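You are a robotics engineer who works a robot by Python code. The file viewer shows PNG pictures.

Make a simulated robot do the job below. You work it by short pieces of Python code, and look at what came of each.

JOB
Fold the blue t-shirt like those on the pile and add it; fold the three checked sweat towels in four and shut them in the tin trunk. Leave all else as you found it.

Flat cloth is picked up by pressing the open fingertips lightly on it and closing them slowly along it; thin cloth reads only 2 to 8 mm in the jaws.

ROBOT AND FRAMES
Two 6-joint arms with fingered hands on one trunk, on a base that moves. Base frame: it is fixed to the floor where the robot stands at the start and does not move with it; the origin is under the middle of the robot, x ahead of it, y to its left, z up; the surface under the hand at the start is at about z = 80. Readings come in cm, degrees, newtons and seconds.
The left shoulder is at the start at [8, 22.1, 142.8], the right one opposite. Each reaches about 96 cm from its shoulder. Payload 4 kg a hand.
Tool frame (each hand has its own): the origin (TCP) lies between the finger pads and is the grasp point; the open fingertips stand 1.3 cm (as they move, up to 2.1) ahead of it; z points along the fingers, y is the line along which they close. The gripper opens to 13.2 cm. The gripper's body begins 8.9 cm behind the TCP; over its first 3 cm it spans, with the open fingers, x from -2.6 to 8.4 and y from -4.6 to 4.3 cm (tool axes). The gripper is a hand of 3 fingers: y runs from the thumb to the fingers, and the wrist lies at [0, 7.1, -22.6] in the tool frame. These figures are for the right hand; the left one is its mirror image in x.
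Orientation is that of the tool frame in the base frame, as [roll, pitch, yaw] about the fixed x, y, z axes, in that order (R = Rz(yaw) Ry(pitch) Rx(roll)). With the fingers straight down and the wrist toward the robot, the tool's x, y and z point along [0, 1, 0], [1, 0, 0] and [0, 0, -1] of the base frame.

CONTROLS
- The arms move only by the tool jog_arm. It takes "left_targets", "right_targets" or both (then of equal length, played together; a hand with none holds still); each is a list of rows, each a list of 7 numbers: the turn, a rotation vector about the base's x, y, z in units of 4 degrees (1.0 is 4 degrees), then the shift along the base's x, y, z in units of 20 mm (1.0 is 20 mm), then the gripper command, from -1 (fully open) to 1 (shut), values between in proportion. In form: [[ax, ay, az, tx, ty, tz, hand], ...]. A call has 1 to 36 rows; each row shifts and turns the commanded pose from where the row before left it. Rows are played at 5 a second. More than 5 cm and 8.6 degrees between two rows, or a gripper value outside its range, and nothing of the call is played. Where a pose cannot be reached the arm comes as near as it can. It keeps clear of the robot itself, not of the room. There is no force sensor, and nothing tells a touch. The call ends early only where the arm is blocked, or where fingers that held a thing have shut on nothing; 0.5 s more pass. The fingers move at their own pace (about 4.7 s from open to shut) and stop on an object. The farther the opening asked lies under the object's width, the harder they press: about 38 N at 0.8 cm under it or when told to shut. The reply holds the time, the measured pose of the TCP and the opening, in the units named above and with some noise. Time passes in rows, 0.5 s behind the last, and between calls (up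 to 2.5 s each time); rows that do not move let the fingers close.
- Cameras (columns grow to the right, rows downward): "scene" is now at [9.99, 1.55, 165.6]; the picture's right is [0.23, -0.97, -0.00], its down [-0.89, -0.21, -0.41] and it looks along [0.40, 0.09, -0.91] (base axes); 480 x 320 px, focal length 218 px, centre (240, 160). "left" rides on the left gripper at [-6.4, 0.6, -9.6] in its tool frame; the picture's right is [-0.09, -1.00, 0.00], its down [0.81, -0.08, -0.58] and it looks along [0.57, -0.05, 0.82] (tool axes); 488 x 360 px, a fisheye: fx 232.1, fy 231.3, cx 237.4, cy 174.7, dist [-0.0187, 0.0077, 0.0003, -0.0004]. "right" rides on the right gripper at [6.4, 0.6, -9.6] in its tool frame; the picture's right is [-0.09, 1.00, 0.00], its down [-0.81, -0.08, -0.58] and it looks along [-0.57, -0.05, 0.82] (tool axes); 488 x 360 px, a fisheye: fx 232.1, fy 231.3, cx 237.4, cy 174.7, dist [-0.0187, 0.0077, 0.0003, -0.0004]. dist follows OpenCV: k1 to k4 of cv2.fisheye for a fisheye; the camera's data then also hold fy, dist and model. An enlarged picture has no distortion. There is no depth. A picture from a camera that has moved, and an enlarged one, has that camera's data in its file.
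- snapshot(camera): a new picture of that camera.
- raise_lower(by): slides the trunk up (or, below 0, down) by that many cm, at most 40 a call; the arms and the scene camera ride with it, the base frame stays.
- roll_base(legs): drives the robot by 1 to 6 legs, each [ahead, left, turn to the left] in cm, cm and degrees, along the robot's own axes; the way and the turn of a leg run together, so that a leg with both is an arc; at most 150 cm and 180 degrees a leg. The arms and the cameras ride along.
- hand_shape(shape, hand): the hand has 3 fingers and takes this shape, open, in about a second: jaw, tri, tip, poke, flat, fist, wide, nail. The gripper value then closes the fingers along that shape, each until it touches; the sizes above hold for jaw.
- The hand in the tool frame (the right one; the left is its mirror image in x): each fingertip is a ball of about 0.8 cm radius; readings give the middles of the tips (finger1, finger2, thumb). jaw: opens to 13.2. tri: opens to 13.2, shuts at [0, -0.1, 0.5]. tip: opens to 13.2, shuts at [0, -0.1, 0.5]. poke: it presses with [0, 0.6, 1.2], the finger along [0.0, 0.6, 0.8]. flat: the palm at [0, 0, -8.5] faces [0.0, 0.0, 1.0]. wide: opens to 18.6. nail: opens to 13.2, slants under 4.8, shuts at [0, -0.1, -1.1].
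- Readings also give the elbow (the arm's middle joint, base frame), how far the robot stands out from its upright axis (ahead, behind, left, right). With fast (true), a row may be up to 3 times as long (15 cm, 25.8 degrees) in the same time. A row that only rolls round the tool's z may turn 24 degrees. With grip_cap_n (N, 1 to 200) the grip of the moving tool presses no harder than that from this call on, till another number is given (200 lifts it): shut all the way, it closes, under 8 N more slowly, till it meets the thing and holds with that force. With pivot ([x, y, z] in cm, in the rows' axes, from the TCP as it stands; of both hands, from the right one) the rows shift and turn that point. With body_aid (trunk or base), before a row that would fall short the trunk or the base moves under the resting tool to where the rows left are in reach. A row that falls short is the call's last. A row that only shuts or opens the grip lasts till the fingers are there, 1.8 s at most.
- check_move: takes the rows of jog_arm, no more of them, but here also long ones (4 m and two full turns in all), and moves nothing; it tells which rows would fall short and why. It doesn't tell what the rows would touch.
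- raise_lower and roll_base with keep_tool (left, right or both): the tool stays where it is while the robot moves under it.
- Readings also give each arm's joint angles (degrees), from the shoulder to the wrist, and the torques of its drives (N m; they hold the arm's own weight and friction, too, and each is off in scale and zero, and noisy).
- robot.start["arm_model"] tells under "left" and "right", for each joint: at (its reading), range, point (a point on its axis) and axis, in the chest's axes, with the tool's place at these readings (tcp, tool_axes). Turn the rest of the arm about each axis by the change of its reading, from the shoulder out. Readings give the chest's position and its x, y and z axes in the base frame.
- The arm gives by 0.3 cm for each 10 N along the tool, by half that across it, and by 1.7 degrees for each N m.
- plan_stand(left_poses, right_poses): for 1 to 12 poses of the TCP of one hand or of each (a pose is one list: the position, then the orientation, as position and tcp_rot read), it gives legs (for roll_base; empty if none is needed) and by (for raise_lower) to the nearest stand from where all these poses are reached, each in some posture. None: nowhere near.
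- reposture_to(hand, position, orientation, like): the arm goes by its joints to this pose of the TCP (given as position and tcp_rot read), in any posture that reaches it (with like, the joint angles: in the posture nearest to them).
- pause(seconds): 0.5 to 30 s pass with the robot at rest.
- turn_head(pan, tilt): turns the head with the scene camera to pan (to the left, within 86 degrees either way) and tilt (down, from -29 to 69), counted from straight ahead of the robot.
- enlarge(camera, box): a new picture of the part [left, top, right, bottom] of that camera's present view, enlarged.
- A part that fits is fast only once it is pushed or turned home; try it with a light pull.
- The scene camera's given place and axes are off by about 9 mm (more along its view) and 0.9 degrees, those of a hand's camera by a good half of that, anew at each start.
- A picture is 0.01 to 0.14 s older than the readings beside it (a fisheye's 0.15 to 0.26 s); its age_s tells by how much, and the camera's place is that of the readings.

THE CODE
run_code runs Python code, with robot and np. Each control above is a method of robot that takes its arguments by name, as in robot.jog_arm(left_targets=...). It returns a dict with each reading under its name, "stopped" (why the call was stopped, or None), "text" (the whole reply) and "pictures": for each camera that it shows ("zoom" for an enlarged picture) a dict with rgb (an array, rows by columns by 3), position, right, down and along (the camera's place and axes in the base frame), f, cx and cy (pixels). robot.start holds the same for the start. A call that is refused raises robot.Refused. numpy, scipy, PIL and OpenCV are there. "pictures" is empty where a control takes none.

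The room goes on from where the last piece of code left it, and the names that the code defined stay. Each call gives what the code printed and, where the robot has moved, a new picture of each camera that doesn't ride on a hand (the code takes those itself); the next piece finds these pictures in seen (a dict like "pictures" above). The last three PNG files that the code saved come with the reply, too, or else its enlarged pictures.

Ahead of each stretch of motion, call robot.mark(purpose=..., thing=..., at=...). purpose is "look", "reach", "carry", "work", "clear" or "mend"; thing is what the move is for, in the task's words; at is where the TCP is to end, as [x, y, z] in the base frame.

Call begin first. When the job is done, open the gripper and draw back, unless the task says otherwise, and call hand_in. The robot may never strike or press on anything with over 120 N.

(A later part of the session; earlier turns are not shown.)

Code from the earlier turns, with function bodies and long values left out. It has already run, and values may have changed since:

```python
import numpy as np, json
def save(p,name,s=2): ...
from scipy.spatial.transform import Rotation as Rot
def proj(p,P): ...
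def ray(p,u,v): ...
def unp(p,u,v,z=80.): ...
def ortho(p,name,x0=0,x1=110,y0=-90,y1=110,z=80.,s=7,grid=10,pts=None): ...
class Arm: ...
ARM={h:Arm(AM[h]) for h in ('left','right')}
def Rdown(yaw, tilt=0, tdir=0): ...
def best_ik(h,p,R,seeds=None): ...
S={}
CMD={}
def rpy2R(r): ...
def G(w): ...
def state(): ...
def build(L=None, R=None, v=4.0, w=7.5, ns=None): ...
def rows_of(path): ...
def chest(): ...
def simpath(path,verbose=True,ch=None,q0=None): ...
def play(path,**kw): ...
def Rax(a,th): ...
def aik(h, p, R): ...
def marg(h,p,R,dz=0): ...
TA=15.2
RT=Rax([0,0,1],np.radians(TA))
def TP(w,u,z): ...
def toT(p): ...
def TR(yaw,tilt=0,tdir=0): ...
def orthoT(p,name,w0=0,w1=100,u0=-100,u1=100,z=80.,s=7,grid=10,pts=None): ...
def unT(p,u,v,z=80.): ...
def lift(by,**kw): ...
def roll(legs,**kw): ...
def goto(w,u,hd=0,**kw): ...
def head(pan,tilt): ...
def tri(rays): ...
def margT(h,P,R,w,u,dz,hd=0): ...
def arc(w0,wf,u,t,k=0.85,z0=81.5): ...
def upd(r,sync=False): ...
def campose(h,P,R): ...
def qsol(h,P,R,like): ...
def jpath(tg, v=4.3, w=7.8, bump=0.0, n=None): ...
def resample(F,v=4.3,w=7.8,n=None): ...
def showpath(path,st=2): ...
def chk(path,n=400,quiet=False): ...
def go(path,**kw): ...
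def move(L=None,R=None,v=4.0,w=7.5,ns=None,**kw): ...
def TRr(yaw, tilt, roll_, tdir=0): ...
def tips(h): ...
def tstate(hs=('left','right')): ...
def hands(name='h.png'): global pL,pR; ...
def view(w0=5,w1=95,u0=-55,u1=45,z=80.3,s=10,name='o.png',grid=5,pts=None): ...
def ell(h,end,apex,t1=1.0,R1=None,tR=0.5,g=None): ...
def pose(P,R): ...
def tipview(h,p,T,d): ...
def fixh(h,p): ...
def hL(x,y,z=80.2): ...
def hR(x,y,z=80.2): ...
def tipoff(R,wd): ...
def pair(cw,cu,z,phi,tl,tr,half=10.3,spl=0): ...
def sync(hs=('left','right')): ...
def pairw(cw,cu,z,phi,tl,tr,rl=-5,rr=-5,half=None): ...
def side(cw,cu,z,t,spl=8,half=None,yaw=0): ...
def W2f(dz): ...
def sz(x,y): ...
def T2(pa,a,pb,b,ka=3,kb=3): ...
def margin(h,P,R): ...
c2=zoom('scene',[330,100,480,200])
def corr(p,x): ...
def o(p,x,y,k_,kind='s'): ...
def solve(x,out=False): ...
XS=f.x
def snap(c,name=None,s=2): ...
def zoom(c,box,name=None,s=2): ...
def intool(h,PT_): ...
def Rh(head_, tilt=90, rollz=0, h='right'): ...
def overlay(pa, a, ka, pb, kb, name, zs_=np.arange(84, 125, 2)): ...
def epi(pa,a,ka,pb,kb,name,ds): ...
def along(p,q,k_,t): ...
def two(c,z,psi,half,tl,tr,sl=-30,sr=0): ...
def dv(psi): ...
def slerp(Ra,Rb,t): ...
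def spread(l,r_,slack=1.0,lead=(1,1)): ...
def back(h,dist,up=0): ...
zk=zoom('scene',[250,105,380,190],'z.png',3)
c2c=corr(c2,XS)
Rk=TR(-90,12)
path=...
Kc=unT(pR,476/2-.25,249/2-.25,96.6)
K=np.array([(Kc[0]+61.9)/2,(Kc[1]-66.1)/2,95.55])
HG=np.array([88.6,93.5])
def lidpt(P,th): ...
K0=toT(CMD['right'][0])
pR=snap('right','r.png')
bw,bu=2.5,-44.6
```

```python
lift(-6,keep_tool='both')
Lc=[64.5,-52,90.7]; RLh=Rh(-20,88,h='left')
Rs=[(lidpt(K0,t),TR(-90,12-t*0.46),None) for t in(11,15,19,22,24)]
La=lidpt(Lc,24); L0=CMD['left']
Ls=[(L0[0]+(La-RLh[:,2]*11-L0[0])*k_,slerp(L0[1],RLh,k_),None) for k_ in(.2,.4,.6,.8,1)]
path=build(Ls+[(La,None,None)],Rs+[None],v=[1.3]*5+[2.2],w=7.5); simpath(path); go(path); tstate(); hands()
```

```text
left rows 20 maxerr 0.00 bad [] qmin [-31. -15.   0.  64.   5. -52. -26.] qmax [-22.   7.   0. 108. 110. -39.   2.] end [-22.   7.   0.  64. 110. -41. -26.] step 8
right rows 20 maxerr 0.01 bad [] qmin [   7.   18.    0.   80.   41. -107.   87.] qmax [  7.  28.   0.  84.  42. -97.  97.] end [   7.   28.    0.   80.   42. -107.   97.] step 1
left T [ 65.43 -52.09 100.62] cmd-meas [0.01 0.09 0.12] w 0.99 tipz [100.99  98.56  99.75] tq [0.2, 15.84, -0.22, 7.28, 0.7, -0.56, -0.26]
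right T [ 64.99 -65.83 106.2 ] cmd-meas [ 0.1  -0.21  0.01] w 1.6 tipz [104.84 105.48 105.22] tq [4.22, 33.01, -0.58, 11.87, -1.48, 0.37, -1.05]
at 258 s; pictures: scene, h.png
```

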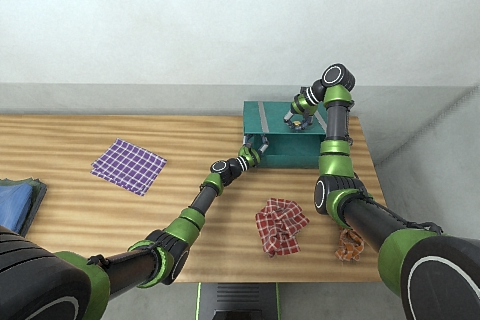

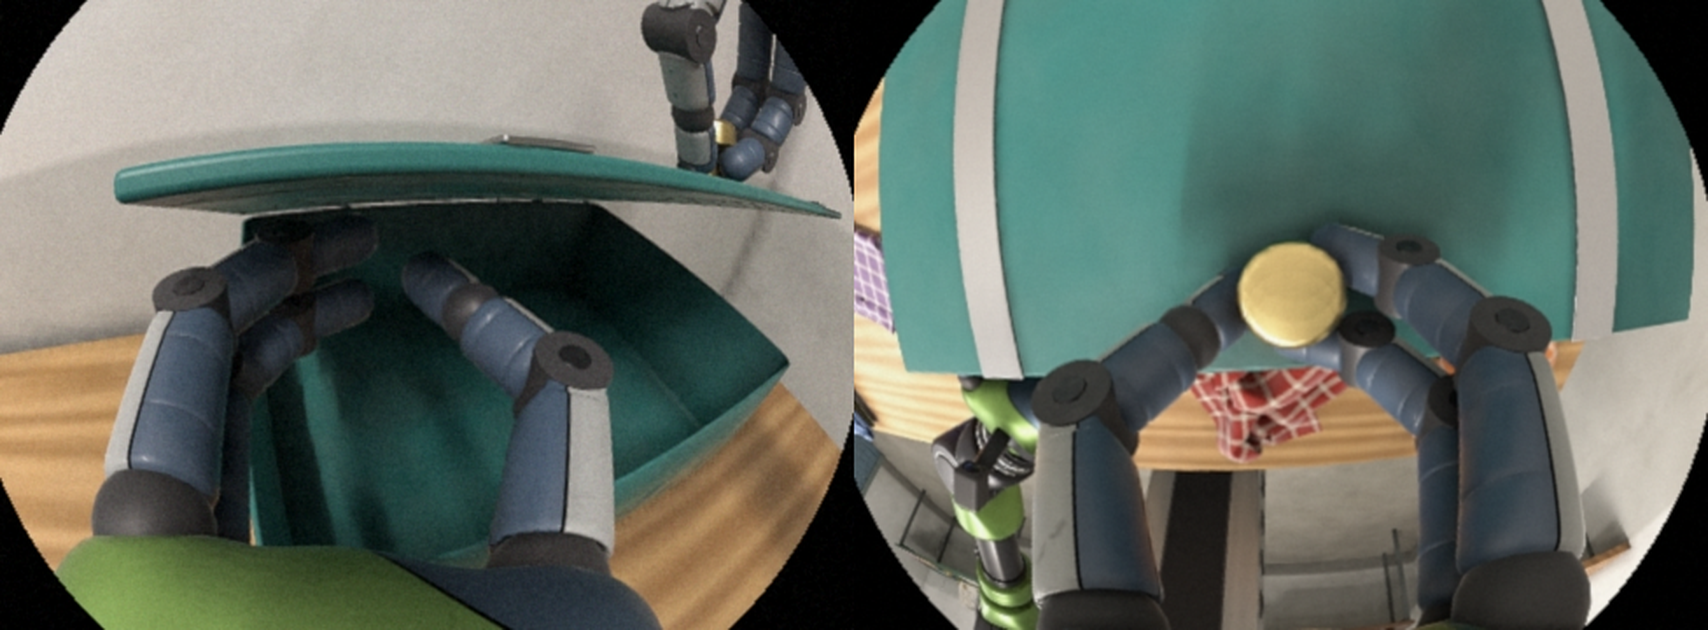

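```python
Lc=[64.5,-52,91.3]
move([(lidpt(Lc,24.3),None,None),None,None,None],[None,(None,None,G(4.5)),(CMD['right'][0]+RT@[-0.5,0,5],TR(-90,8),None),(TP(52,-70,112),TR(-80,42),None)],v=[1,1,2.5,4],ns=[0,6,0,0],grip_cap_n=200)
zoom('scene',[225,85,345,175],'z.png',2)
ths=[30,38,46,54,62,70,78,84]
path=build([(lidpt([64.5,-52,91.3+0.6*min(1,(t-24)/50)],t),Rh(-20,88-(t-24)*0.1,h='left'),None) for t in ths],v=2.2); simpath(path); go(path); tstate(['left']); pL=snap('left','l.png')
```

```text
left rows 16 maxerr 0.00 bad [] qmin [-22.   7.   0.  58.  79. -46. -20.] qmax [-15.  33.   0.  77. 106. -40.  15.] end [-15.  33.   0.  58.  80. -46.  13.] step 5
left T [ 84.54 -52.16 117.19] cmd-meas [-0.05  0.16  0.11] w 0.91 tipz [117.49 115.09 116.28] tq [0.67, 27.13, -0.11, 8.36, 0.81, 0.14, -0.27]
at 266 s; pictures: scene, z.png, l.png
```

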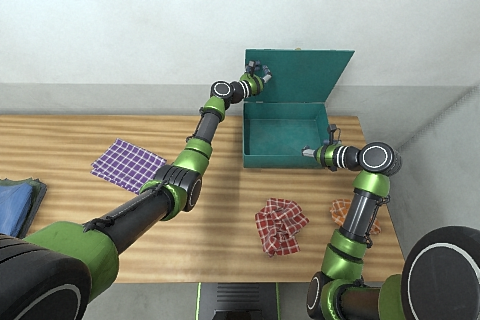

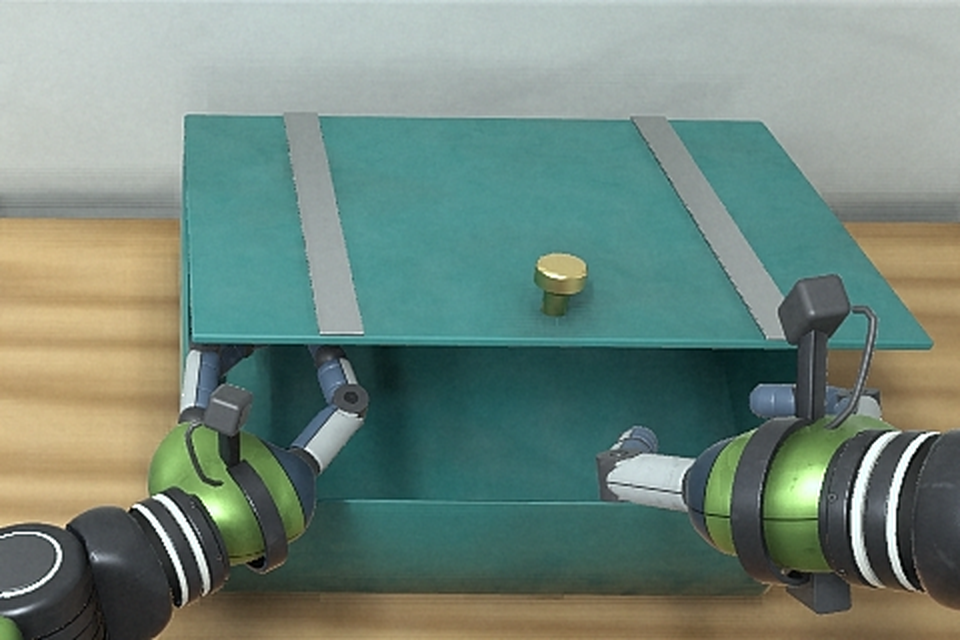

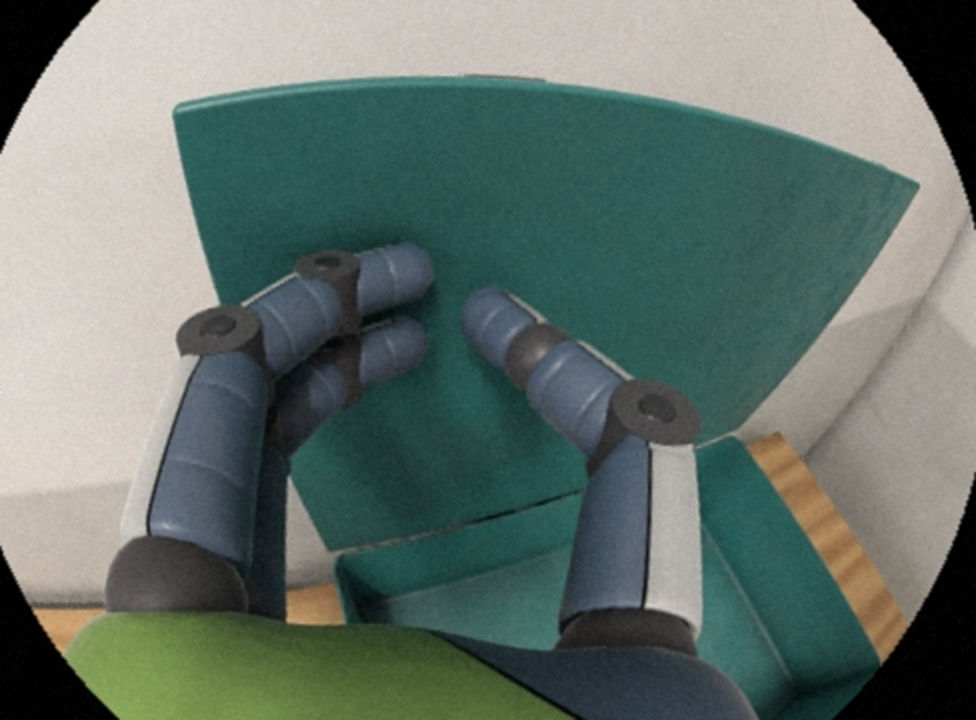

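```python
move([(lidpt([64.5,-52,91.9],t),Rh(-20,82,h='left'),None) for t in(88,92,96)],v=0.8); tstate(['left'])
pL=snap('left','l.png'); zk=zoom('scene',[225,35,375,175],'z.png',2)
```

```text
left T [ 88.75 -51.76 117.46] cmd-meas [ 0.77 -0.24  0.18] w 0.87 tipz [117.85 115.48 116.55] tq [0.96, 40.29, -0.72, 10.4, 1.09, 1.47, -0.53]
at 269 s; pictures: scene, l.png, z.png
```

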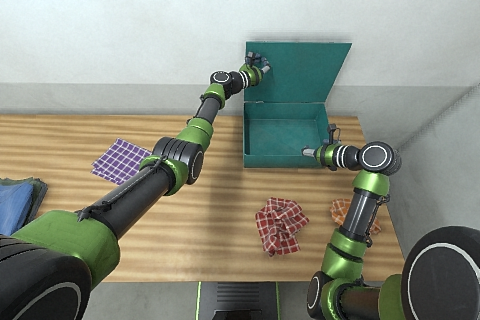

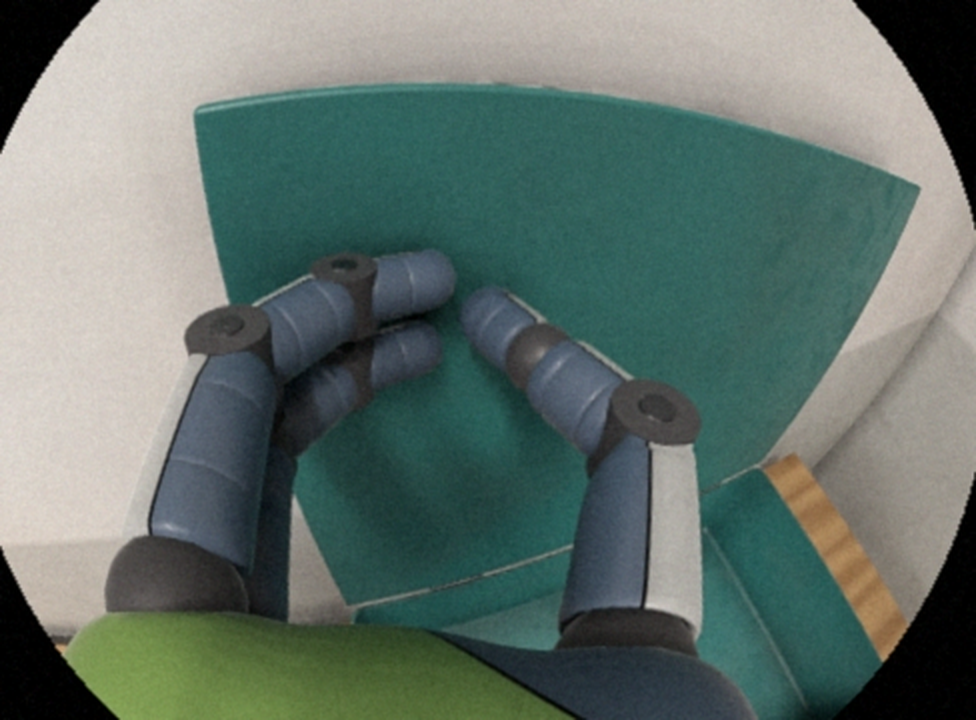

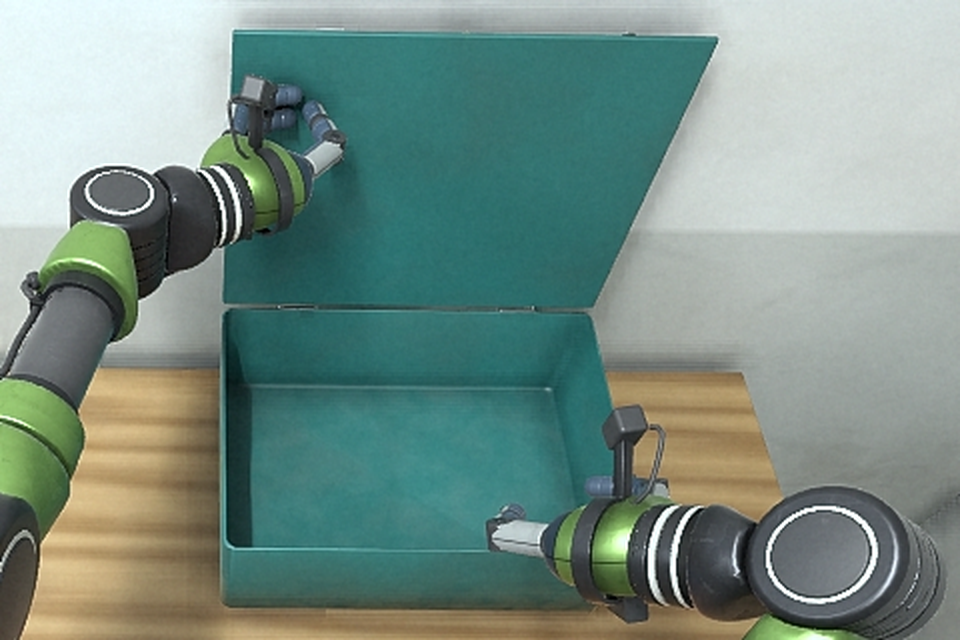

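```python
robot.mark(purpose='clear',thing='tin trunk lid',at=TP(82,-51,117).tolist())
move([(TP(87.5,-52,117.6),None,None),(TP(83,-51,117),None,None)],v=[0.6,1.5]); tstate(['left'])
zk2=zoom('scene',[225,35,375,175],'z.png',2)
for x,y in((226,545),(224,311),(592,314)): print(unT(zk2,x/2,y/2,93.3).round(1))
for zf in(80.2,80.6): print([unT(zk2,x/2,y/2,zf).round(1) for x,y in((243,386),(552,390))])
```

```text
left T [ 83.01 -51.06 116.91] cmd-meas [-0.01  0.06  0.09] w 0.8 tipz [117.25 114.84 116.  ] tq [-0.56, 25.17, -0.23, 8.14, 1.05, 0.26, -0.32]
[ 59.3 -46.5  93.3]
[ 88.1 -46.3  93.3]
[ 88.5 -85.9  93.3]
[array([ 88.5, -48.9,  80.2]), array([ 88.6, -85.8,  80.2])]
[array([ 88.2, -48.9,  80.6]), array([ 88.3, -85.6,  80.6])]
at 271 s; pictures: scene, z.png
```

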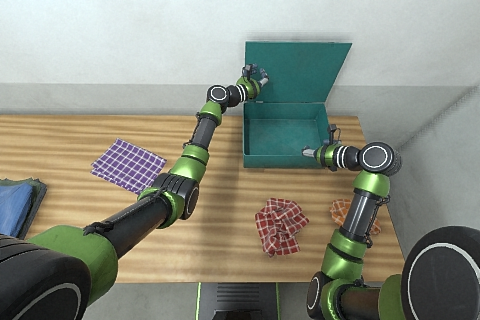

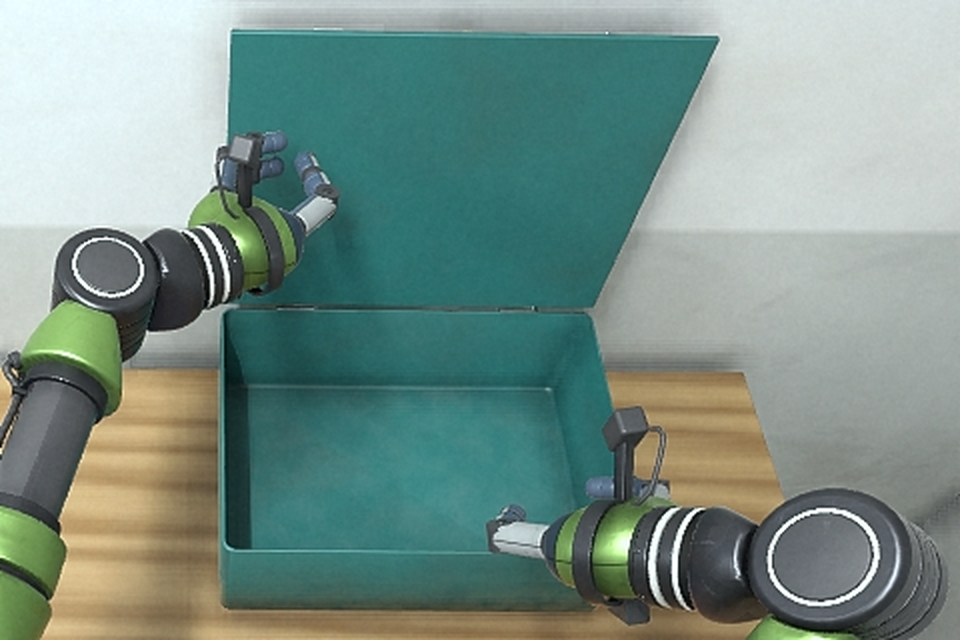

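```python
r_=RT.T@ray(pR,(1190-854)/1.75,550/1.75); o_=toT(pR['position']); print('column front',(o_+r_*((-44.6-o_[1])/r_[1])).round(1))
def mid2(c,z,psi,half,sl=14,sr=10,pitch=0,yoff=0):
    # right hand at +psi, left at -psi; both close across the line; pitch leans the fingers toward psi+90
    d=dv(psi); c=np.array(c,float); ax=RT@np.r_[d,0]; Q=Rax(ax,np.radians(pitch))
    return (TP(*(c-d*half),z),Q@TR(psi-90+yoff,sl,psi),None),(TP(*(c+d*half),z),Q@TR(psi-90+yoff,-sr,psi),None)
print(toT(mid2((70,-66),90,-90,7,pitch=15)[0][1][:,2]).round(2))
res=[]
for ub in(-40,-48,-56,-64):
  for hd in(0,-10,-20):
    for dz in(0,-6,-12):
        m=[]
        for w_,z_,pt in((78,112,25),(81,97,25),(74,89,20),(68.5,83.3,14)):
            l,r_=mid2((w_,-66),z_,-90,6.85,12,12,pt); m+=[margT('left',*l[:2],2.5,ub,dz,hd),margT('right',*r_[:2],2.5,ub,dz,hd)]
        res.append((round(min(m)),ub,hd,dz,np.round(m).astype(int).tolist()))
for x in sorted(res)[::-1][:10]: print(x)
res=[]
for ub in(20,12,4,-4):
  for hd in(0,10,20):
    for dz in(4,0,-6):
        l,r_=mid2((60.6,8.1),81.3,-24,6.85,24,3); m=[margT('left',*l[:2],2.5,ub,dz,hd),margT('right',*r_[:2],2.5,ub,dz,hd)]
        res.append((round(min(m)),ub,hd,dz,np.round(m).astype(int).tolist()))
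for x in sorted(res)[::-1][:12]: print(x)
```

```text
column front [ -0.9 -44.6  90.2]
[ 0.25 -0.24 -0.94]
(7, -40, -20, 0, [29, 7, 44, 22, 50, 30, 52, 28])
(5, -40, 0, 0, [35, 5, 8, 21, 19, 24, 20, 25])
(5, -40, -10, 0, [32, 5, 36, 24, 40, 25, 39, 25])
(3, -40, -20, -6, [25, 3, 36, 19, 42, 18, 45, 17])
(3, -64, 0, -12, [6, 4, 7, 3, 9, 4, 11, 6])
(3, -64, -10, 0, [6, 4, 7, 3, 10, 5, 12, 6])
(3, -64, -10, -6, [6, 4, 6, 3, 9, 5, 11, 6])
(3, -64, -10, -12, [5, 4, 6, 3, 8, 5, 10, 6])
(2, -40, -10, -6, [28, 2, 41, 15, 45, 16, 48, 16])
(2, -64, 0, 0, [7, 3, 9, 2, 12, 4, 14, 5])
(49, 4, 20, 4, [49, 49])
(44, 12, 20, 4, [44, 47])
(44, 4, 20, 0, [44, 48])
(43, -4, 20, 0, [49, 43])
(41, 12, 10, 4, [41, 42])
(41, 4, 10, 0, [41, 47])
(41, -4, 20, 4, [55, 41])
(39, 20, 10, 4, [39, 43])
(39, 12, 20, 0, [39, 42])
(39, -4, 10, -6, [40, 39])
(37, -4, 20, -6, [41, 37])
(37, -4, 10, 0, [48, 37])
at 271 s; pictures: none, as the robot has not moved
```

```python
import inspect
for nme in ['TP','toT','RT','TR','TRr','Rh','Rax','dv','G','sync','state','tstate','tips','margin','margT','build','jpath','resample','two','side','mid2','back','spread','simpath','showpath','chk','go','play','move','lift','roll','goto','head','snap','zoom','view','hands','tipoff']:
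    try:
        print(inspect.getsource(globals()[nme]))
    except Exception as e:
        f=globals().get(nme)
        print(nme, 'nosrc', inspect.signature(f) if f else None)
tstate()
p=snap('scene','s.png',2)
```

```text
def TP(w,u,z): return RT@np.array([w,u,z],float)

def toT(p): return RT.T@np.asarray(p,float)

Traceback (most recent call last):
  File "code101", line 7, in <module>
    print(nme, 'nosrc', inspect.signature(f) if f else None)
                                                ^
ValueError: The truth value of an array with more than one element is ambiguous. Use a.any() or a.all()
at 271 s; pictures: none, as the robot has not moved
```

```python
tstate()
p=snap('scene','s.png',2)
```

```text
left T [ 83.01 -51.06 116.91] cmd-meas [-0.01  0.06  0.09] w 0.8 tipz [117.25 114.84 116.  ] tq [-0.56, 25.17, -0.23, 8.14, 1.05, 0.26, -0.32]
right T [ 52.12 -70.27 112.22] cmd-meas [-0.12  0.27 -0.22] w 4.48 tipz [112.23 110.68 110.7 ] tq [-0.33, 9.21, -0.27, 9.27, 0.66, 0.2, -0.38]
at 271 s; pictures: s.png
```

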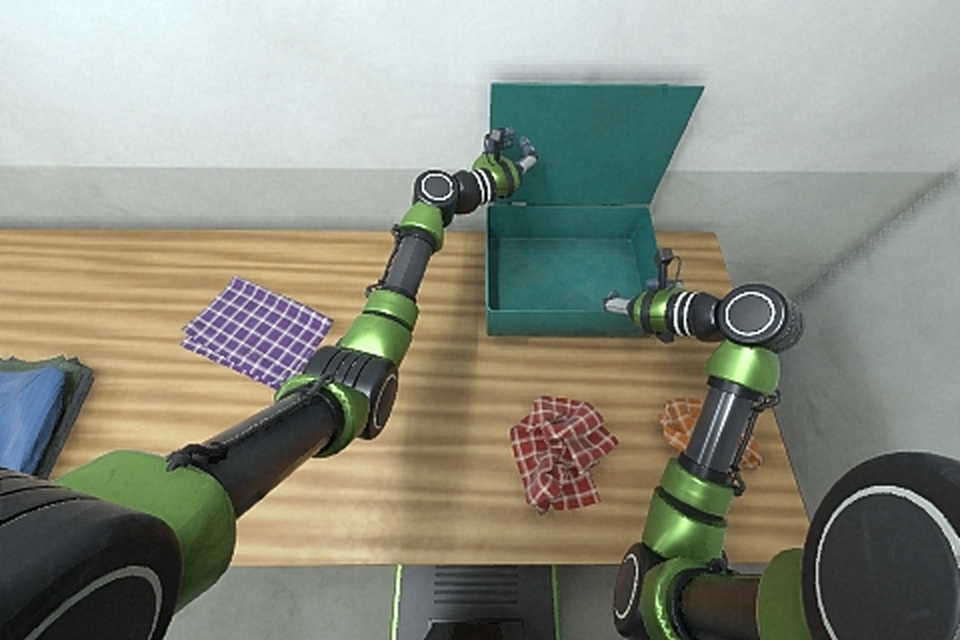

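```python
def rel(wp,st):
    # pose at stand st=(w,u,dz,hd) -> same pose relative to the chest as it stands now
    w,u,dz,hd=st; Rb=Rax([0,0,1],np.radians(TA+hd)); cb=TP(w,u,142.8+dz)+Rb@[0.3,0,0]
    c,Rc=chest(); Rn=Rax([0,0,1],np.radians(S['robot x, y, heading'][2]))
    Q=Rn@Rb.T
    return (c+Q@(wp[0]-cb),Q@wp[1],wp[2])
def cat(*ps):
    return {h:sum([p[h] for p in ps],[]) for h in ps[0]}
class Virt:
    def __enter__(s): s.c={h:list(CMD[h]) for h in CMD}; return s
    def __exit__(s,*a):
        for h in s.c: CMD[h]=s.c[h]
def chain(first,*segs):
    # segs: functions returning paths built from the end of the one before
    out=first
    with Virt():
        for f in segs:
            for h in out: CMD[h]=list(out[h][-1])
            out=cat(out,f())
    return out
cP=(60.6,8.1)
for st in [(2.5,8,2,15),(2.5,4,2,15),(2.5,0,2,15),(2.5,-4,2,20),(2.5,0,4,10),(2.5,-8,4,20)]:
    l,r=mid2(cP,81.2,-24,6.85,24,3)
    l2,r2=mid2(cP,92,-24,6.85,24,3)
    print(st,[round(margT(h,x[0],x[1],*st)) for h,x in(('left',l),('right',r),('left',l2),('right',r2))])
st=(2.5,4,2,15)
a=rel(l2,st);b=rel(r2,st)
print(toT(a[0]),toT(b[0]))
p0=jpath({'left':(a[0],a[1],G(5.5)),'right':(b[0],b[1],G(5.5))})
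showpath(p0)
pp=chain(p0,lambda:build([rel(l,st)],[rel(r,st)]))
simpath(pp); chk(pp)
```

```text
(2.5, 8, 2, 15) [42, 50, 29, 34]
(2.5, 4, 2, 15) [45, 48, 31, 37]
(2.5, 0, 2, 15) [48, 44, 34, 38]
(2.5, -4, 2, 20) [52, 46, 38, 35]
(2.5, 0, 4, 10) [49, 31, 36, 41]
(2.5, -8, 4, 20) [58, 34, 43, 34]
[ 54.18893686 -51.35640704  99.97      ] [ 64.89576733 -59.90355752  99.97      ]
left [[81, -53, 117], [79, -56, 116], [76, -58, 115], [74, -60, 114], [71, -62, 112], [68, -63, 110], [65, -63, 108], [63, -63, 106], [61, -62, 104], [59, -60, 102], [57, -58, 100], [55, -55, 100], [54, -51, 100]]
right [[53, -70, 111], [54, -70, 109], [55, -70, 108], [57, -70, 107], [58, -69, 106], [59, -68, 105], [60, -68, 104], [61, -67, 103], [61, -66, 102], [62, -65, 101], [63, -63, 101], [64, -62, 100], [65, -60, 100]]
left rows 29 maxerr 0.00 bad [] qmin [-41.   8.   0.  64. -44. -84. -82.] qmax [-16.  29.   0.  95.  74. -48.  12.] end [-41.   9.   0.  77. -44. -70. -69.] step 7
right rows 29 maxerr 0.02 bad [] qmin [ -1.  -8.   0.  61.  32. -99.  66.] qmax [ 19.  22.   0. 128.  48. -62. 131.] end [ -1.  22.   0.  61.  36. -62. 119.] step 8
every row is in reach
at 271 s; pictures: scene
```

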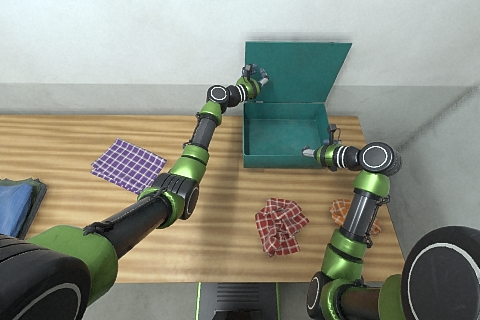

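```python
l,r=mid2(cP,80.8,-24,6.85,24,3)
for dz in (6,8,10):
  for st in [(2.5,8,dz,15),(2.5,4,dz,15),(2.5,0,dz,15),(2.5,4,dz,10),(2.5,0,dz,20),(2.5,4,dz,20),(2.5,8,dz,10)]:
    print(st,[round(margT(h,x[0],x[1],*st)) for h,x in(('left',l),('right',r),('left',l2),('right',r2))])
print()
for z in (108,112):
 for dz in (0,5,10):
  for hd in (0,-10,-20):
    a,b=mid2((78,-66),z,-90,6.85,12,12,25)
    print(z,dz,hd,[round(margT(h,x[0],x[1],2.5,-42,dz,hd)) for h,x in(('left',a),('right',b))],end=' | ')
  print()
```

```text
(2.5, 8, 6, 15) [48, 39, 34, 40]
(2.5, 4, 6, 15) [51, 36, 36, 43]
(2.5, 0, 6, 15) [53, 31, 39, 42]
(2.5, 4, 6, 10) [49, 27, 35, 45]
(2.5, 0, 6, 20) [52, 38, 40, 42]
(2.5, 4, 6, 20) [48, 42, 38, 41]
(2.5, 8, 6, 10) [47, 32, 33, 42]
(2.5, 8, 8, 15) [42, 32, 36, 43]
(2.5, 4, 8, 15) [47, 28, 39, 46]
(2.5, 0, 8, 15) [51, 22, 42, 44]
(2.5, 4, 8, 10) [52, 17, 38, 48]
(2.5, 0, 8, 20) [47, 31, 43, 44]
(2.5, 4, 8, 20) [42, 36, 40, 44]
(2.5, 8, 8, 10) [47, 23, 35, 44]
(2.5, 8, 10, 15) [35, 23, 39, 45]
(2.5, 4, 10, 15) [41, 18, 41, 49]
(2.5, 0, 10, 15) [45, 7, 44, 46]
(2.5, 4, 10, 10) [46, -99, 40, 48]
(2.5, 0, 10, 20) [40, 22, 45, 46]
(2.5, 4, 10, 20) [36, 28, 43, 47]
(2.5, 8, 10, 10) [41, 10, 37, 47]

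108 0 0 [35, 6] | 108 0 -10 [32, 6] | 108 0 -20 [30, 8] | 
108 5 0 [41, 10] | 108 5 -10 [37, 10] | 108 5 -20 [34, 12] | 
108 10 0 [36, 15] | 108 10 -10 [43, 16] | 108 10 -20 [39, 19] | 
112 0 0 [32, 3] | 112 0 -10 [29, 3] | 112 0 -20 [27, 5] | 
112 5 0 [36, 7] | 112 5 -10 [33, 7] | 112 5 -20 [30, 8] | 
112 10 0 [42, 11] | 112 10 -10 [38, 11] | 112 10 -20 [35, 14] |
at 271 s; pictures: none, as the robot has not moved
```

```python
st=(2.5,4,10,20)
l2,r2=mid2(cP,101,-24,6.85,24,3)
a=rel(l2,st);b=rel(r2,st)
print(toT(a[0]),toT(b[0]))
p0=build([(a[0],a[1],G(5.5))],[(b[0],b[1],G(5.5))],v=4.3,w=7.8)
showpath(p0)
pp=chain(p0,lambda:build([rel(l,st)],[rel(r,st)]))
simpath(pp); chk(pp)
print(min(np.linalg.norm(x[0]-y[0]) for x,y in zip(p0['left'],p0['right'])))
```

```text
[ 53.43327712 -55.85576693 100.97      ] [ 63.35443162 -65.30355468 100.97      ]
left [[80, -51, 116], [78, -52, 114], [75, -52, 113], [72, -53, 111], [70, -53, 110], [67, -54, 108], [64, -54, 107], [61, -55, 105], [59, -55, 104], [56, -55, 102], [53, -56, 101]]
right [[53, -70, 111], [54, -69, 110], [55, -69, 109], [56, -68, 108], [57, -68, 107], [58, -67, 106], [59, -67, 105], [60, -67, 104], [61, -66, 103], [62, -66, 102], [63, -65, 101]]
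left rows 28 maxerr 0.02 bad [] qmin [-46.  11.   0.  49.  73. -40.   8.] qmax [-17.  26.   0.  93. 139.  83. 126.] end [-45.  18.   0.  49. 129.  57. 126.] step 56
right rows 28 maxerr 0.01 bad [] qmin [  5.  -8.   0.  41.  32. -99.  67.] qmax [ 19.  26.   0. 129.  48. -50. 131.] end [  5.  26.   0.  41.  44. -50. 105.] step 13
left hand would fall short: row 7, 8, 9, 10, 11, 12, 13, 14, 15, 16, 17, 18, 19, 20, 21, 22, 23, 24, 25, 26 (row 7: the arm can't take that pose from this posture; short by 1.2 cm and 6.0 degrees; another posture of the arm reaches the last pose; with body_aid the robot looks for a place from which the rows are in reach)
11.492422367468984
at 271 s; pictures: scene
```

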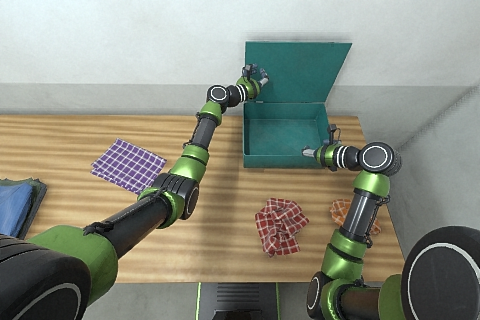

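```python
def jlin(tg,v=4.3,w=7.8,bump=0.,n=None,mix=1.0):
    # turn as in a joint blend, place on the straight line (mix 1) 
    c,Rc=chest(); F={}
    for h,(P,R,g) in tg.items():
        q0=np.array(S[h+'_joint angles'],float); q1=qsol(h,np.array(P),R,q0); A=ARM[h]
        def fk(q,A=A):
            p,r=A.fk(np.radians(q)); return c+Rc@p,Rc@r
        pa,Ra=fk(q0); pb,Rb=fk(q1)
        def f(t,h=h,q0=q0,q1=q1,fk=fk,P0=CMD[h][0].copy(),P1=np.array(P),da=CMD[h][0]-pa,db=np.array(P)-pb,ra=Rot.from_matrix(CMD[h][1]@Ra.T).as_rotvec(),rb=Rot.from_matrix(R@Rb.T).as_rotvec(),g0=CMD[h][2],g=CMD[h][2] if g is None else g):
            p,r=fk(q0+(q1-q0)*t); b=bump[h] if isinstance(bump,dict) else bump
            pj=p+da*(1-t)+db*t; pl=P0+(P1-P0)*t
            return [pl*mix+pj*(1-mix)+np.array([0,0,b*np.sin(np.pi*t)]),Rot.from_rotvec(ra*(1-t)+rb*t).as_matrix()@r,g0+(g-g0)*t]
        F[h]=f
    return resample(F,v,w,n)
p0=jlin({'left':(a[0],a[1],G(5.5)),'right':(b[0],b[1],G(5.5))})
showpath(p0)
pp=chain(p0,lambda:build([rel(l,st)],[rel(r,st)]))
simpath(pp); chk(pp)
print(min(np.linalg.norm(x[0]-y[0]) for x,y in zip(p0['left'],p0['right'])))
for x,y in list(zip(p0['left'],p0['right']))[::3]:
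    print(toT(x[0]).round(),toT(x[1][:,2]).round(2),'cam',toT(x[0]+x[1]@[-6.4,.6,-9.6]).round(),'|',toT(y[0]).round(),toT(y[1][:,2]).round(2),'cam',toT(y[0]+y[1]@[6.4,.6,-9.6]).round())
```

```text
left [[81, -51, 116], [79, -52, 115], [77, -52, 114], [75, -52, 112], [72, -53, 111], [70, -53, 110], [68, -53, 109], [66, -54, 108], [63, -54, 106], [61, -55, 105], [59, -55, 104], [56, -55, 102], [53, -56, 101]]
right [[53, -70, 111], [54, -69, 110], [54, -69, 110], [55, -69, 109], [56, -68, 108], [57, -68, 107], [58, -68, 106], [59, -67, 106], [60, -67, 105], [60, -67, 104], [61, -66, 103], [62, -66, 102], [63, -65, 101]]
left rows 32 maxerr 0.01 bad [] qmin [-45.  11.   0.  49. -51. -83. -83.] qmax [-13.  28.   0.  95.  75. -49.  11.] end [-45.  18.   0.  49. -51. -57. -54.] step 11
right rows 32 maxerr 0.02 bad [] qmin [  5.  -8.   0.  41.  32. -99.  66.] qmax [ 19.  26.   0. 129.  48. -50. 131.] end [  5.  26.   0.  41.  44. -50. 105.] step 13
every row is in reach
11.490537450187833
[ 82. -51. 116.] [ 0.92 -0.37 -0.11] cam [ 74. -48. 124.] | [ 52. -70. 112.] [ 0.65 -0.01 -0.76] cam [ 51. -69. 123.]
[ 79. -52. 115.] [ 0.88 -0.48 -0.03] cam [ 69. -49. 121.] | [ 54. -69. 110.] [ 0.57 -0.03 -0.82] cam [ 53. -69. 122.]
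[ 76. -52. 113.] [ 0.79 -0.61 -0.01] cam [ 65. -50. 118.] | [ 55. -69. 109.] [ 0.5  -0.05 -0.87] cam [ 56. -69. 121.]
[ 72. -53. 111.] [ 0.67 -0.74 -0.05] cam [ 62. -50. 115.] | [ 56. -68. 108.] [ 0.41 -0.05 -0.91] cam [ 58. -69. 119.]
[ 69. -53. 109.] [ 0.54 -0.83 -0.16] cam [ 59. -49. 112.] | [ 57. -68. 107.] [ 0.33 -0.05 -0.94] cam [ 60. -70. 118.]
[ 66. -54. 108.] [ 0.41 -0.85 -0.33] cam [ 56. -48. 110.] | [ 59. -67. 106.] [ 0.24 -0.05 -0.97] cam [ 62. -70. 116.]
[ 62. -54. 106.] [ 0.31 -0.78 -0.53] cam [ 53. -48. 108.] | [ 60. -67. 104.] [ 0.16 -0.03 -0.99] cam [ 64. -70. 115.]
[ 59. -55. 104.] [ 0.27 -0.63 -0.73] cam [ 50. -48. 108.] | [ 61. -66. 103.] [ 0.07 -0.01 -1.  ] cam [ 66. -70. 113.]
[ 55. -56. 102.] [ 0.28 -0.38 -0.88] cam [ 47. -49. 107.] | [ 63. -66. 101.] [-0.01  0.02 -1.  ] cam [ 67. -70. 111.]
at 271 s; pictures: scene
```

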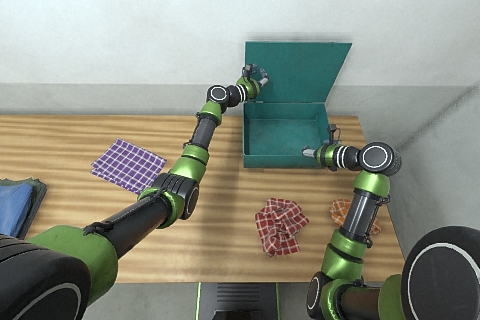

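```python
robot.mark(purpose='reach',thing='purple sweat towel',at=[float(x) for x in TP(60.6,8.1,81.2)])
ok=go(p0); tstate()
if ok:
    goto(2.5,4,20); tstate()
    hands(); zz=view(35,85,-20,35,s=14)
```

```text
left T [ 53.41 -55.9  100.93] cmd-meas [0.02 0.04 0.04] w 5.47 tipz [ 99.18 100.2   99.77] tq [-0.27, 18.58, -0.11, 7.46, -0.31, 0.44, 0.09]
right T [ 63.47 -65.57 101.21] cmd-meas [-0.11  0.27 -0.24] w 5.4 tipz [ 99.83  99.99 100.09] tq [-0.43, 21.2, 0.77, 9.61, 0.55, 0.04, -0.28]
base T [2.6 3.8 0. ] 19.6
left T [ 54.46  10.38 100.97] cmd-meas [0. 0. 0.] w 5.47 tipz [ 99.24 100.27  99.79] tq [-0.56, 18.75, -0.53, 7.53, -0.43, 0.55, 0.08]
right T [ 67.12   4.53 101.26] cmd-meas [0. 0. 0.] w 5.4 tipz [ 99.89 100.04 100.12] tq [0.31, 23.51, -0.04, 8.66, 0.48, 0.18, -0.24]
at 279 s; pictures: scene, h.png, o.png
```

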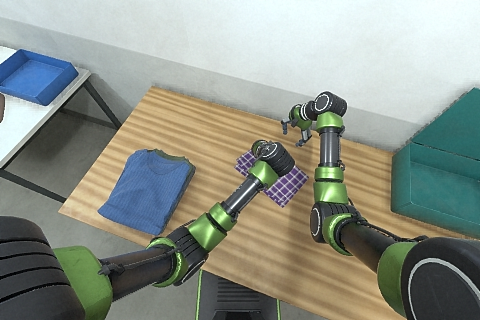

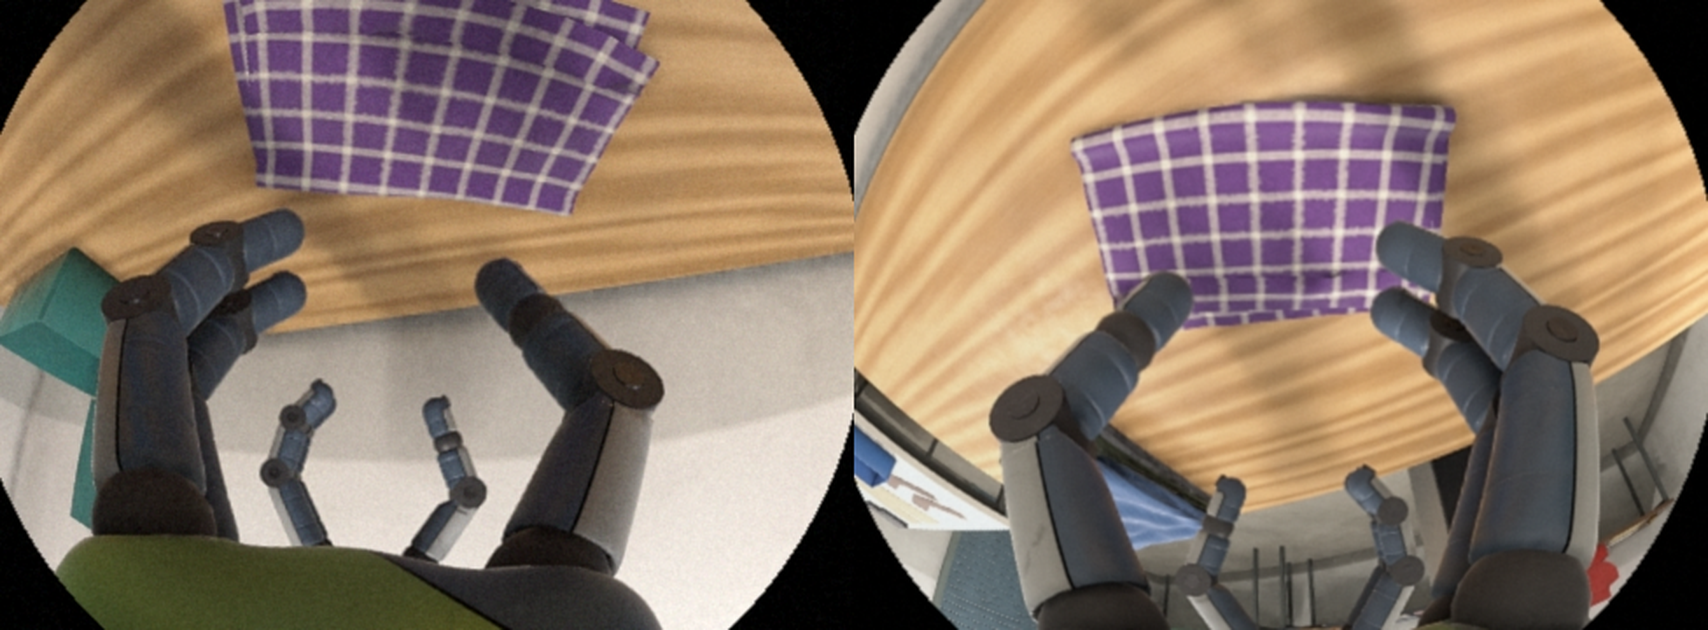

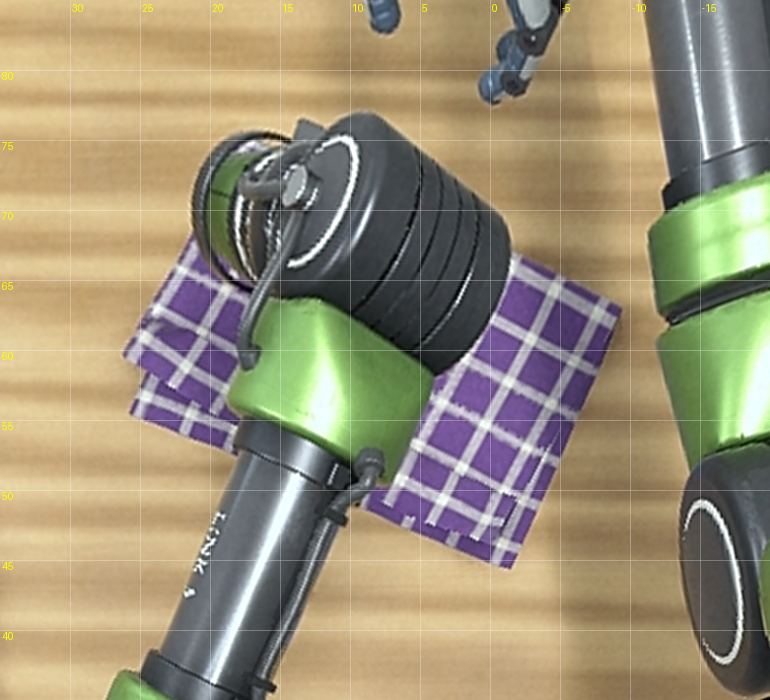

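```python
print('crease L',hL(573,213,80.4),hR(1071,141,80.4),' crease R',hL(257,186,80.4),hR(1455,108,80.4))
print('top L',hL(659,66),'low L',hL(650,11))
orthoT(pR,'o.png',35,85,-20,35,80.3,14,5)
orthoT(pL,'o2.png',35,85,-20,35,80.3,14,5)
```

```text
crease L [75.5 19.4 80.4] [75.5 18.4 80.4]  crease R [63.  -9.2 80.4] [62.6 -9.4 80.4]
top L [60.2 27.7 80.2] low L [55.5 27.1 80.2]
at 279 s; pictures: o.png, o2.png
```

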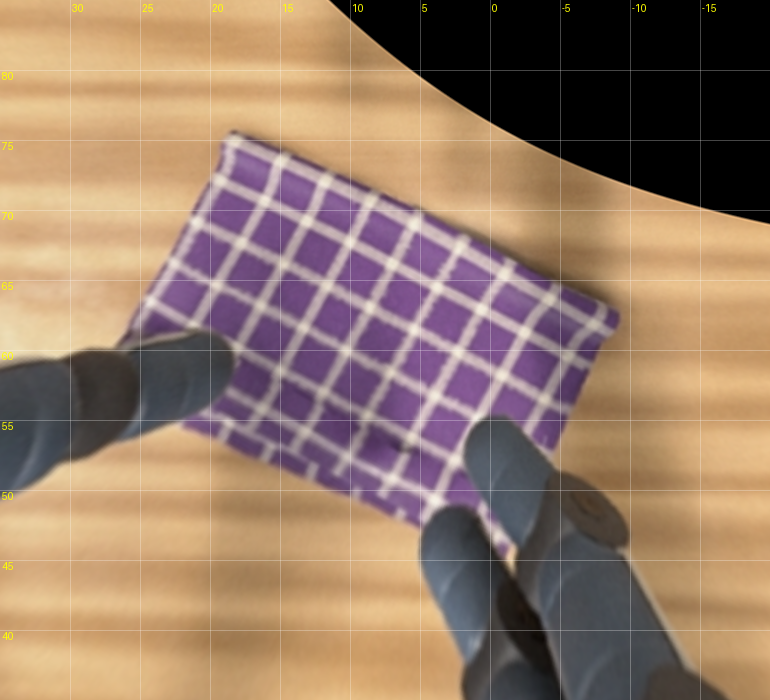

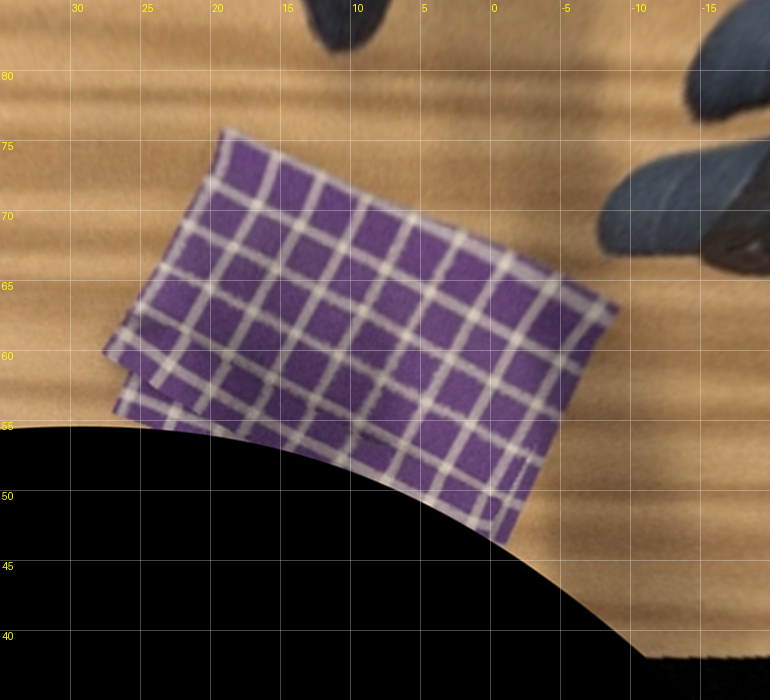

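```python
def tipsz(R,wd):
    T=np.array([[1.2,wd/2+.8,.5],[-1.2,wd/2+.8,.5],[0,-wd/2-.9,.42]])@R.T
    return T[:,2]-0.8
def level(R,wd):
    # small turn about the horizontal cross axis so that the thumb and the lower finger stand level
    y=R[:,1]; ax=np.cross(y,[0,0,1.]); ax/=np.linalg.norm(ax); best=None
    for a_ in np.arange(-12,12,0.1):
        Q=Rax(ax,np.radians(a_))@R; t=tipsz(Q,wd); e=abs(min(t[:2])-t[2])
        if best is None or e<best[0]: best=(e,Q,a_)
    return best[1]
cP=(60.7,8.4); psiP=-24.5
l,r=mid2(cP,81,psiP,6.85,22,5,0)
RL_=level(l[1],4.0); RR_=level(r[1],4.0)
print(tipsz(RL_,5.5),tipsz(RL_,0.5),tipsz(RR_,5.5),tipsz(RR_,0.5))
def at(wp,R,zt,wd=5.5):
    P=wp[0].copy(); P[2]=zt-tipsz(R,wd).min(); return (P,R,None)
path=build([at(l,RL_,84),at(l,RL_,80.9)],[at(r,RR_,84),at(r,RR_,80.9)],v=[4,1.5])
simpath(path)
if go(path):
    tstate(); hands()
```

```text
[-0.49226047 -1.38761614 -1.51862345] [-0.71884192 -1.61419759 -1.292042  ] [-1.28465201 -1.07559323 -1.33918814] [-1.36753996 -1.15848117 -1.2563002 ]
left rows 7 maxerr 0.00 bad [] qmin [-44.  11.   0.  56. -42. -79. -80.] qmax [-42.  16.   0.  88. -39. -58. -65.] end [-42.  16.   0.  56. -42. -58. -65.] step 9
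right rows 7 maxerr 0.01 bad [] qmin [  4.  18.   0.  42.  33. -76. 111.] qmax [  5.  26.   0.  80.  41. -53. 129.] end [  4.  26.   0.  42.  41. -53. 111.] step 11
left T [54.57 11.02 82.43] cmd-meas [-0.1   0.22 -0.01] w 5.47 tipz [81.   81.92 80.98] tq [-0.79, 18.71, -0.83, 7.76, -0.38, 0.01, 0.06]
right T [67.09  5.38 82.16] cmd-meas [-0.15  0.18  0.08] w 5.4 tipz [80.83 81.08 80.93] tq [0.33, 23.48, -0.6, 9.36, 0.45, -0.03, -0.23]
at 281 s; pictures: scene, h.png
```

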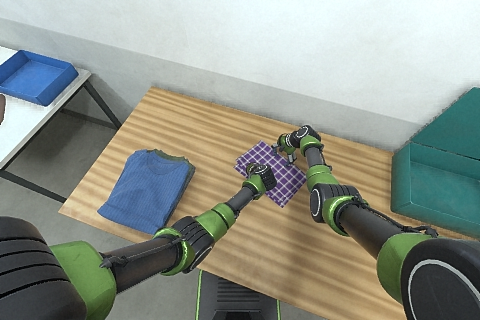

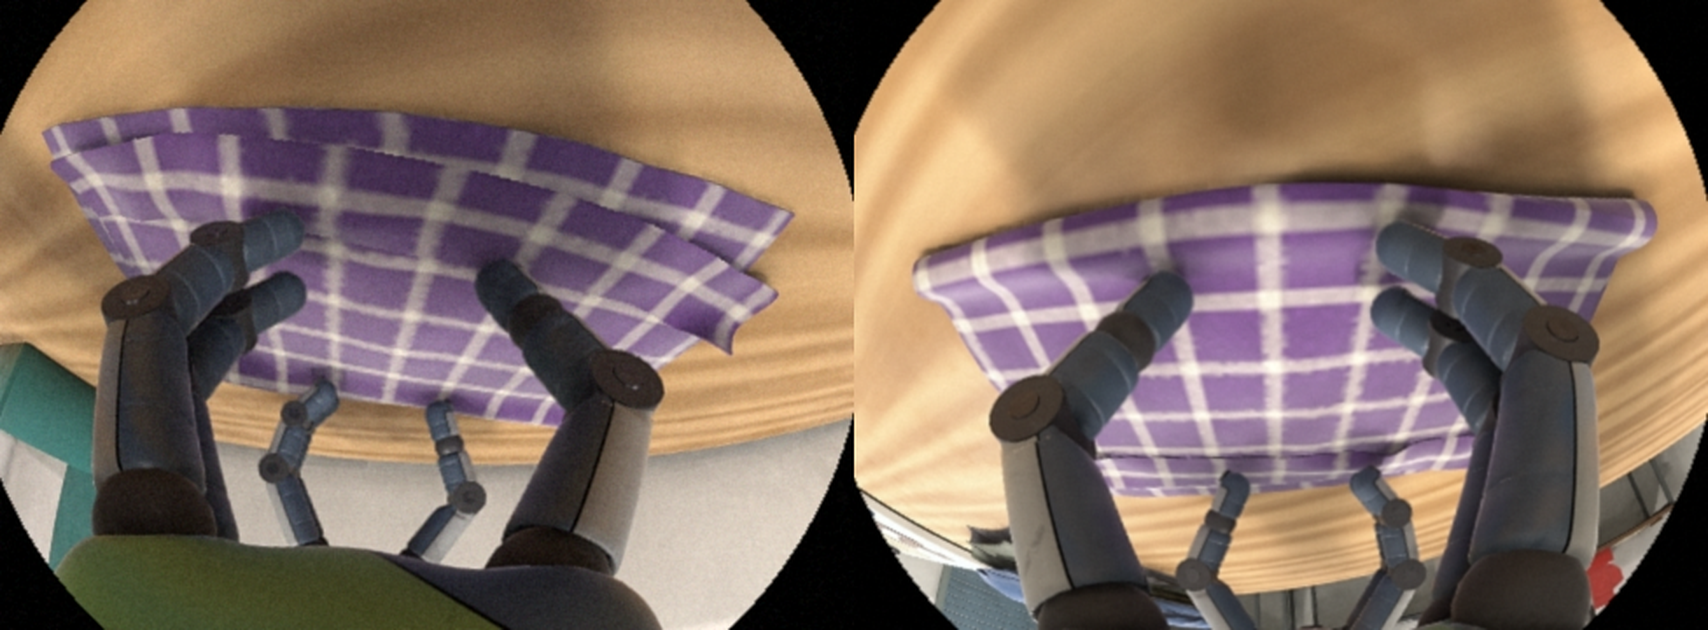

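```python
move([(CMD['left'][0]-[0,0,1.1],None,None)],[(CMD['right'][0]-[0,0,1.0],None,None)],v=0.6)
tstate()
```

```text
left T [54.63 10.96 81.75] cmd-meas [-0.17  0.28 -0.43] w 5.51 tipz [80.34 81.22 80.27] tq [-1.37, 13.8, -0.66, 3.93, 0.6, -0.08, -0.27]
right T [67.07  5.4  81.53] cmd-meas [-0.14  0.16 -0.29] w 5.4 tipz [80.13 80.42 80.24] tq [-0.56, 21.21, 0.0, 5.27, -0.21, 0.07, -0.24]
at 283 s; pictures: scene
```

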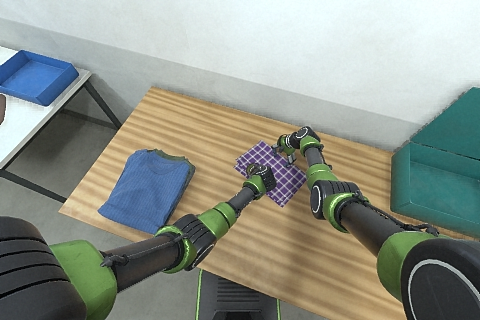

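```python
move([(None,None,1.0),None],[(None,None,1.0),None],ns=[11,2])
tstate(); hands()
```

```text
left T [54.69 10.87 81.7 ] cmd-meas [-0.23  0.37 -0.38] w 1.22 tipz [80.28 81.26 80.88] tq [-0.03, 13.08, -0.66, 3.31, -0.24, -0.45, -0.39]
right T [66.98  5.32 81.33] cmd-meas [-0.04  0.24 -0.09] w 1.03 tipz [80.24 80.4  80.52] tq [0.27, 23.22, -0.17, 6.84, 0.04, 0.3, -0.4]
at 289 s; pictures: scene, h.png
```

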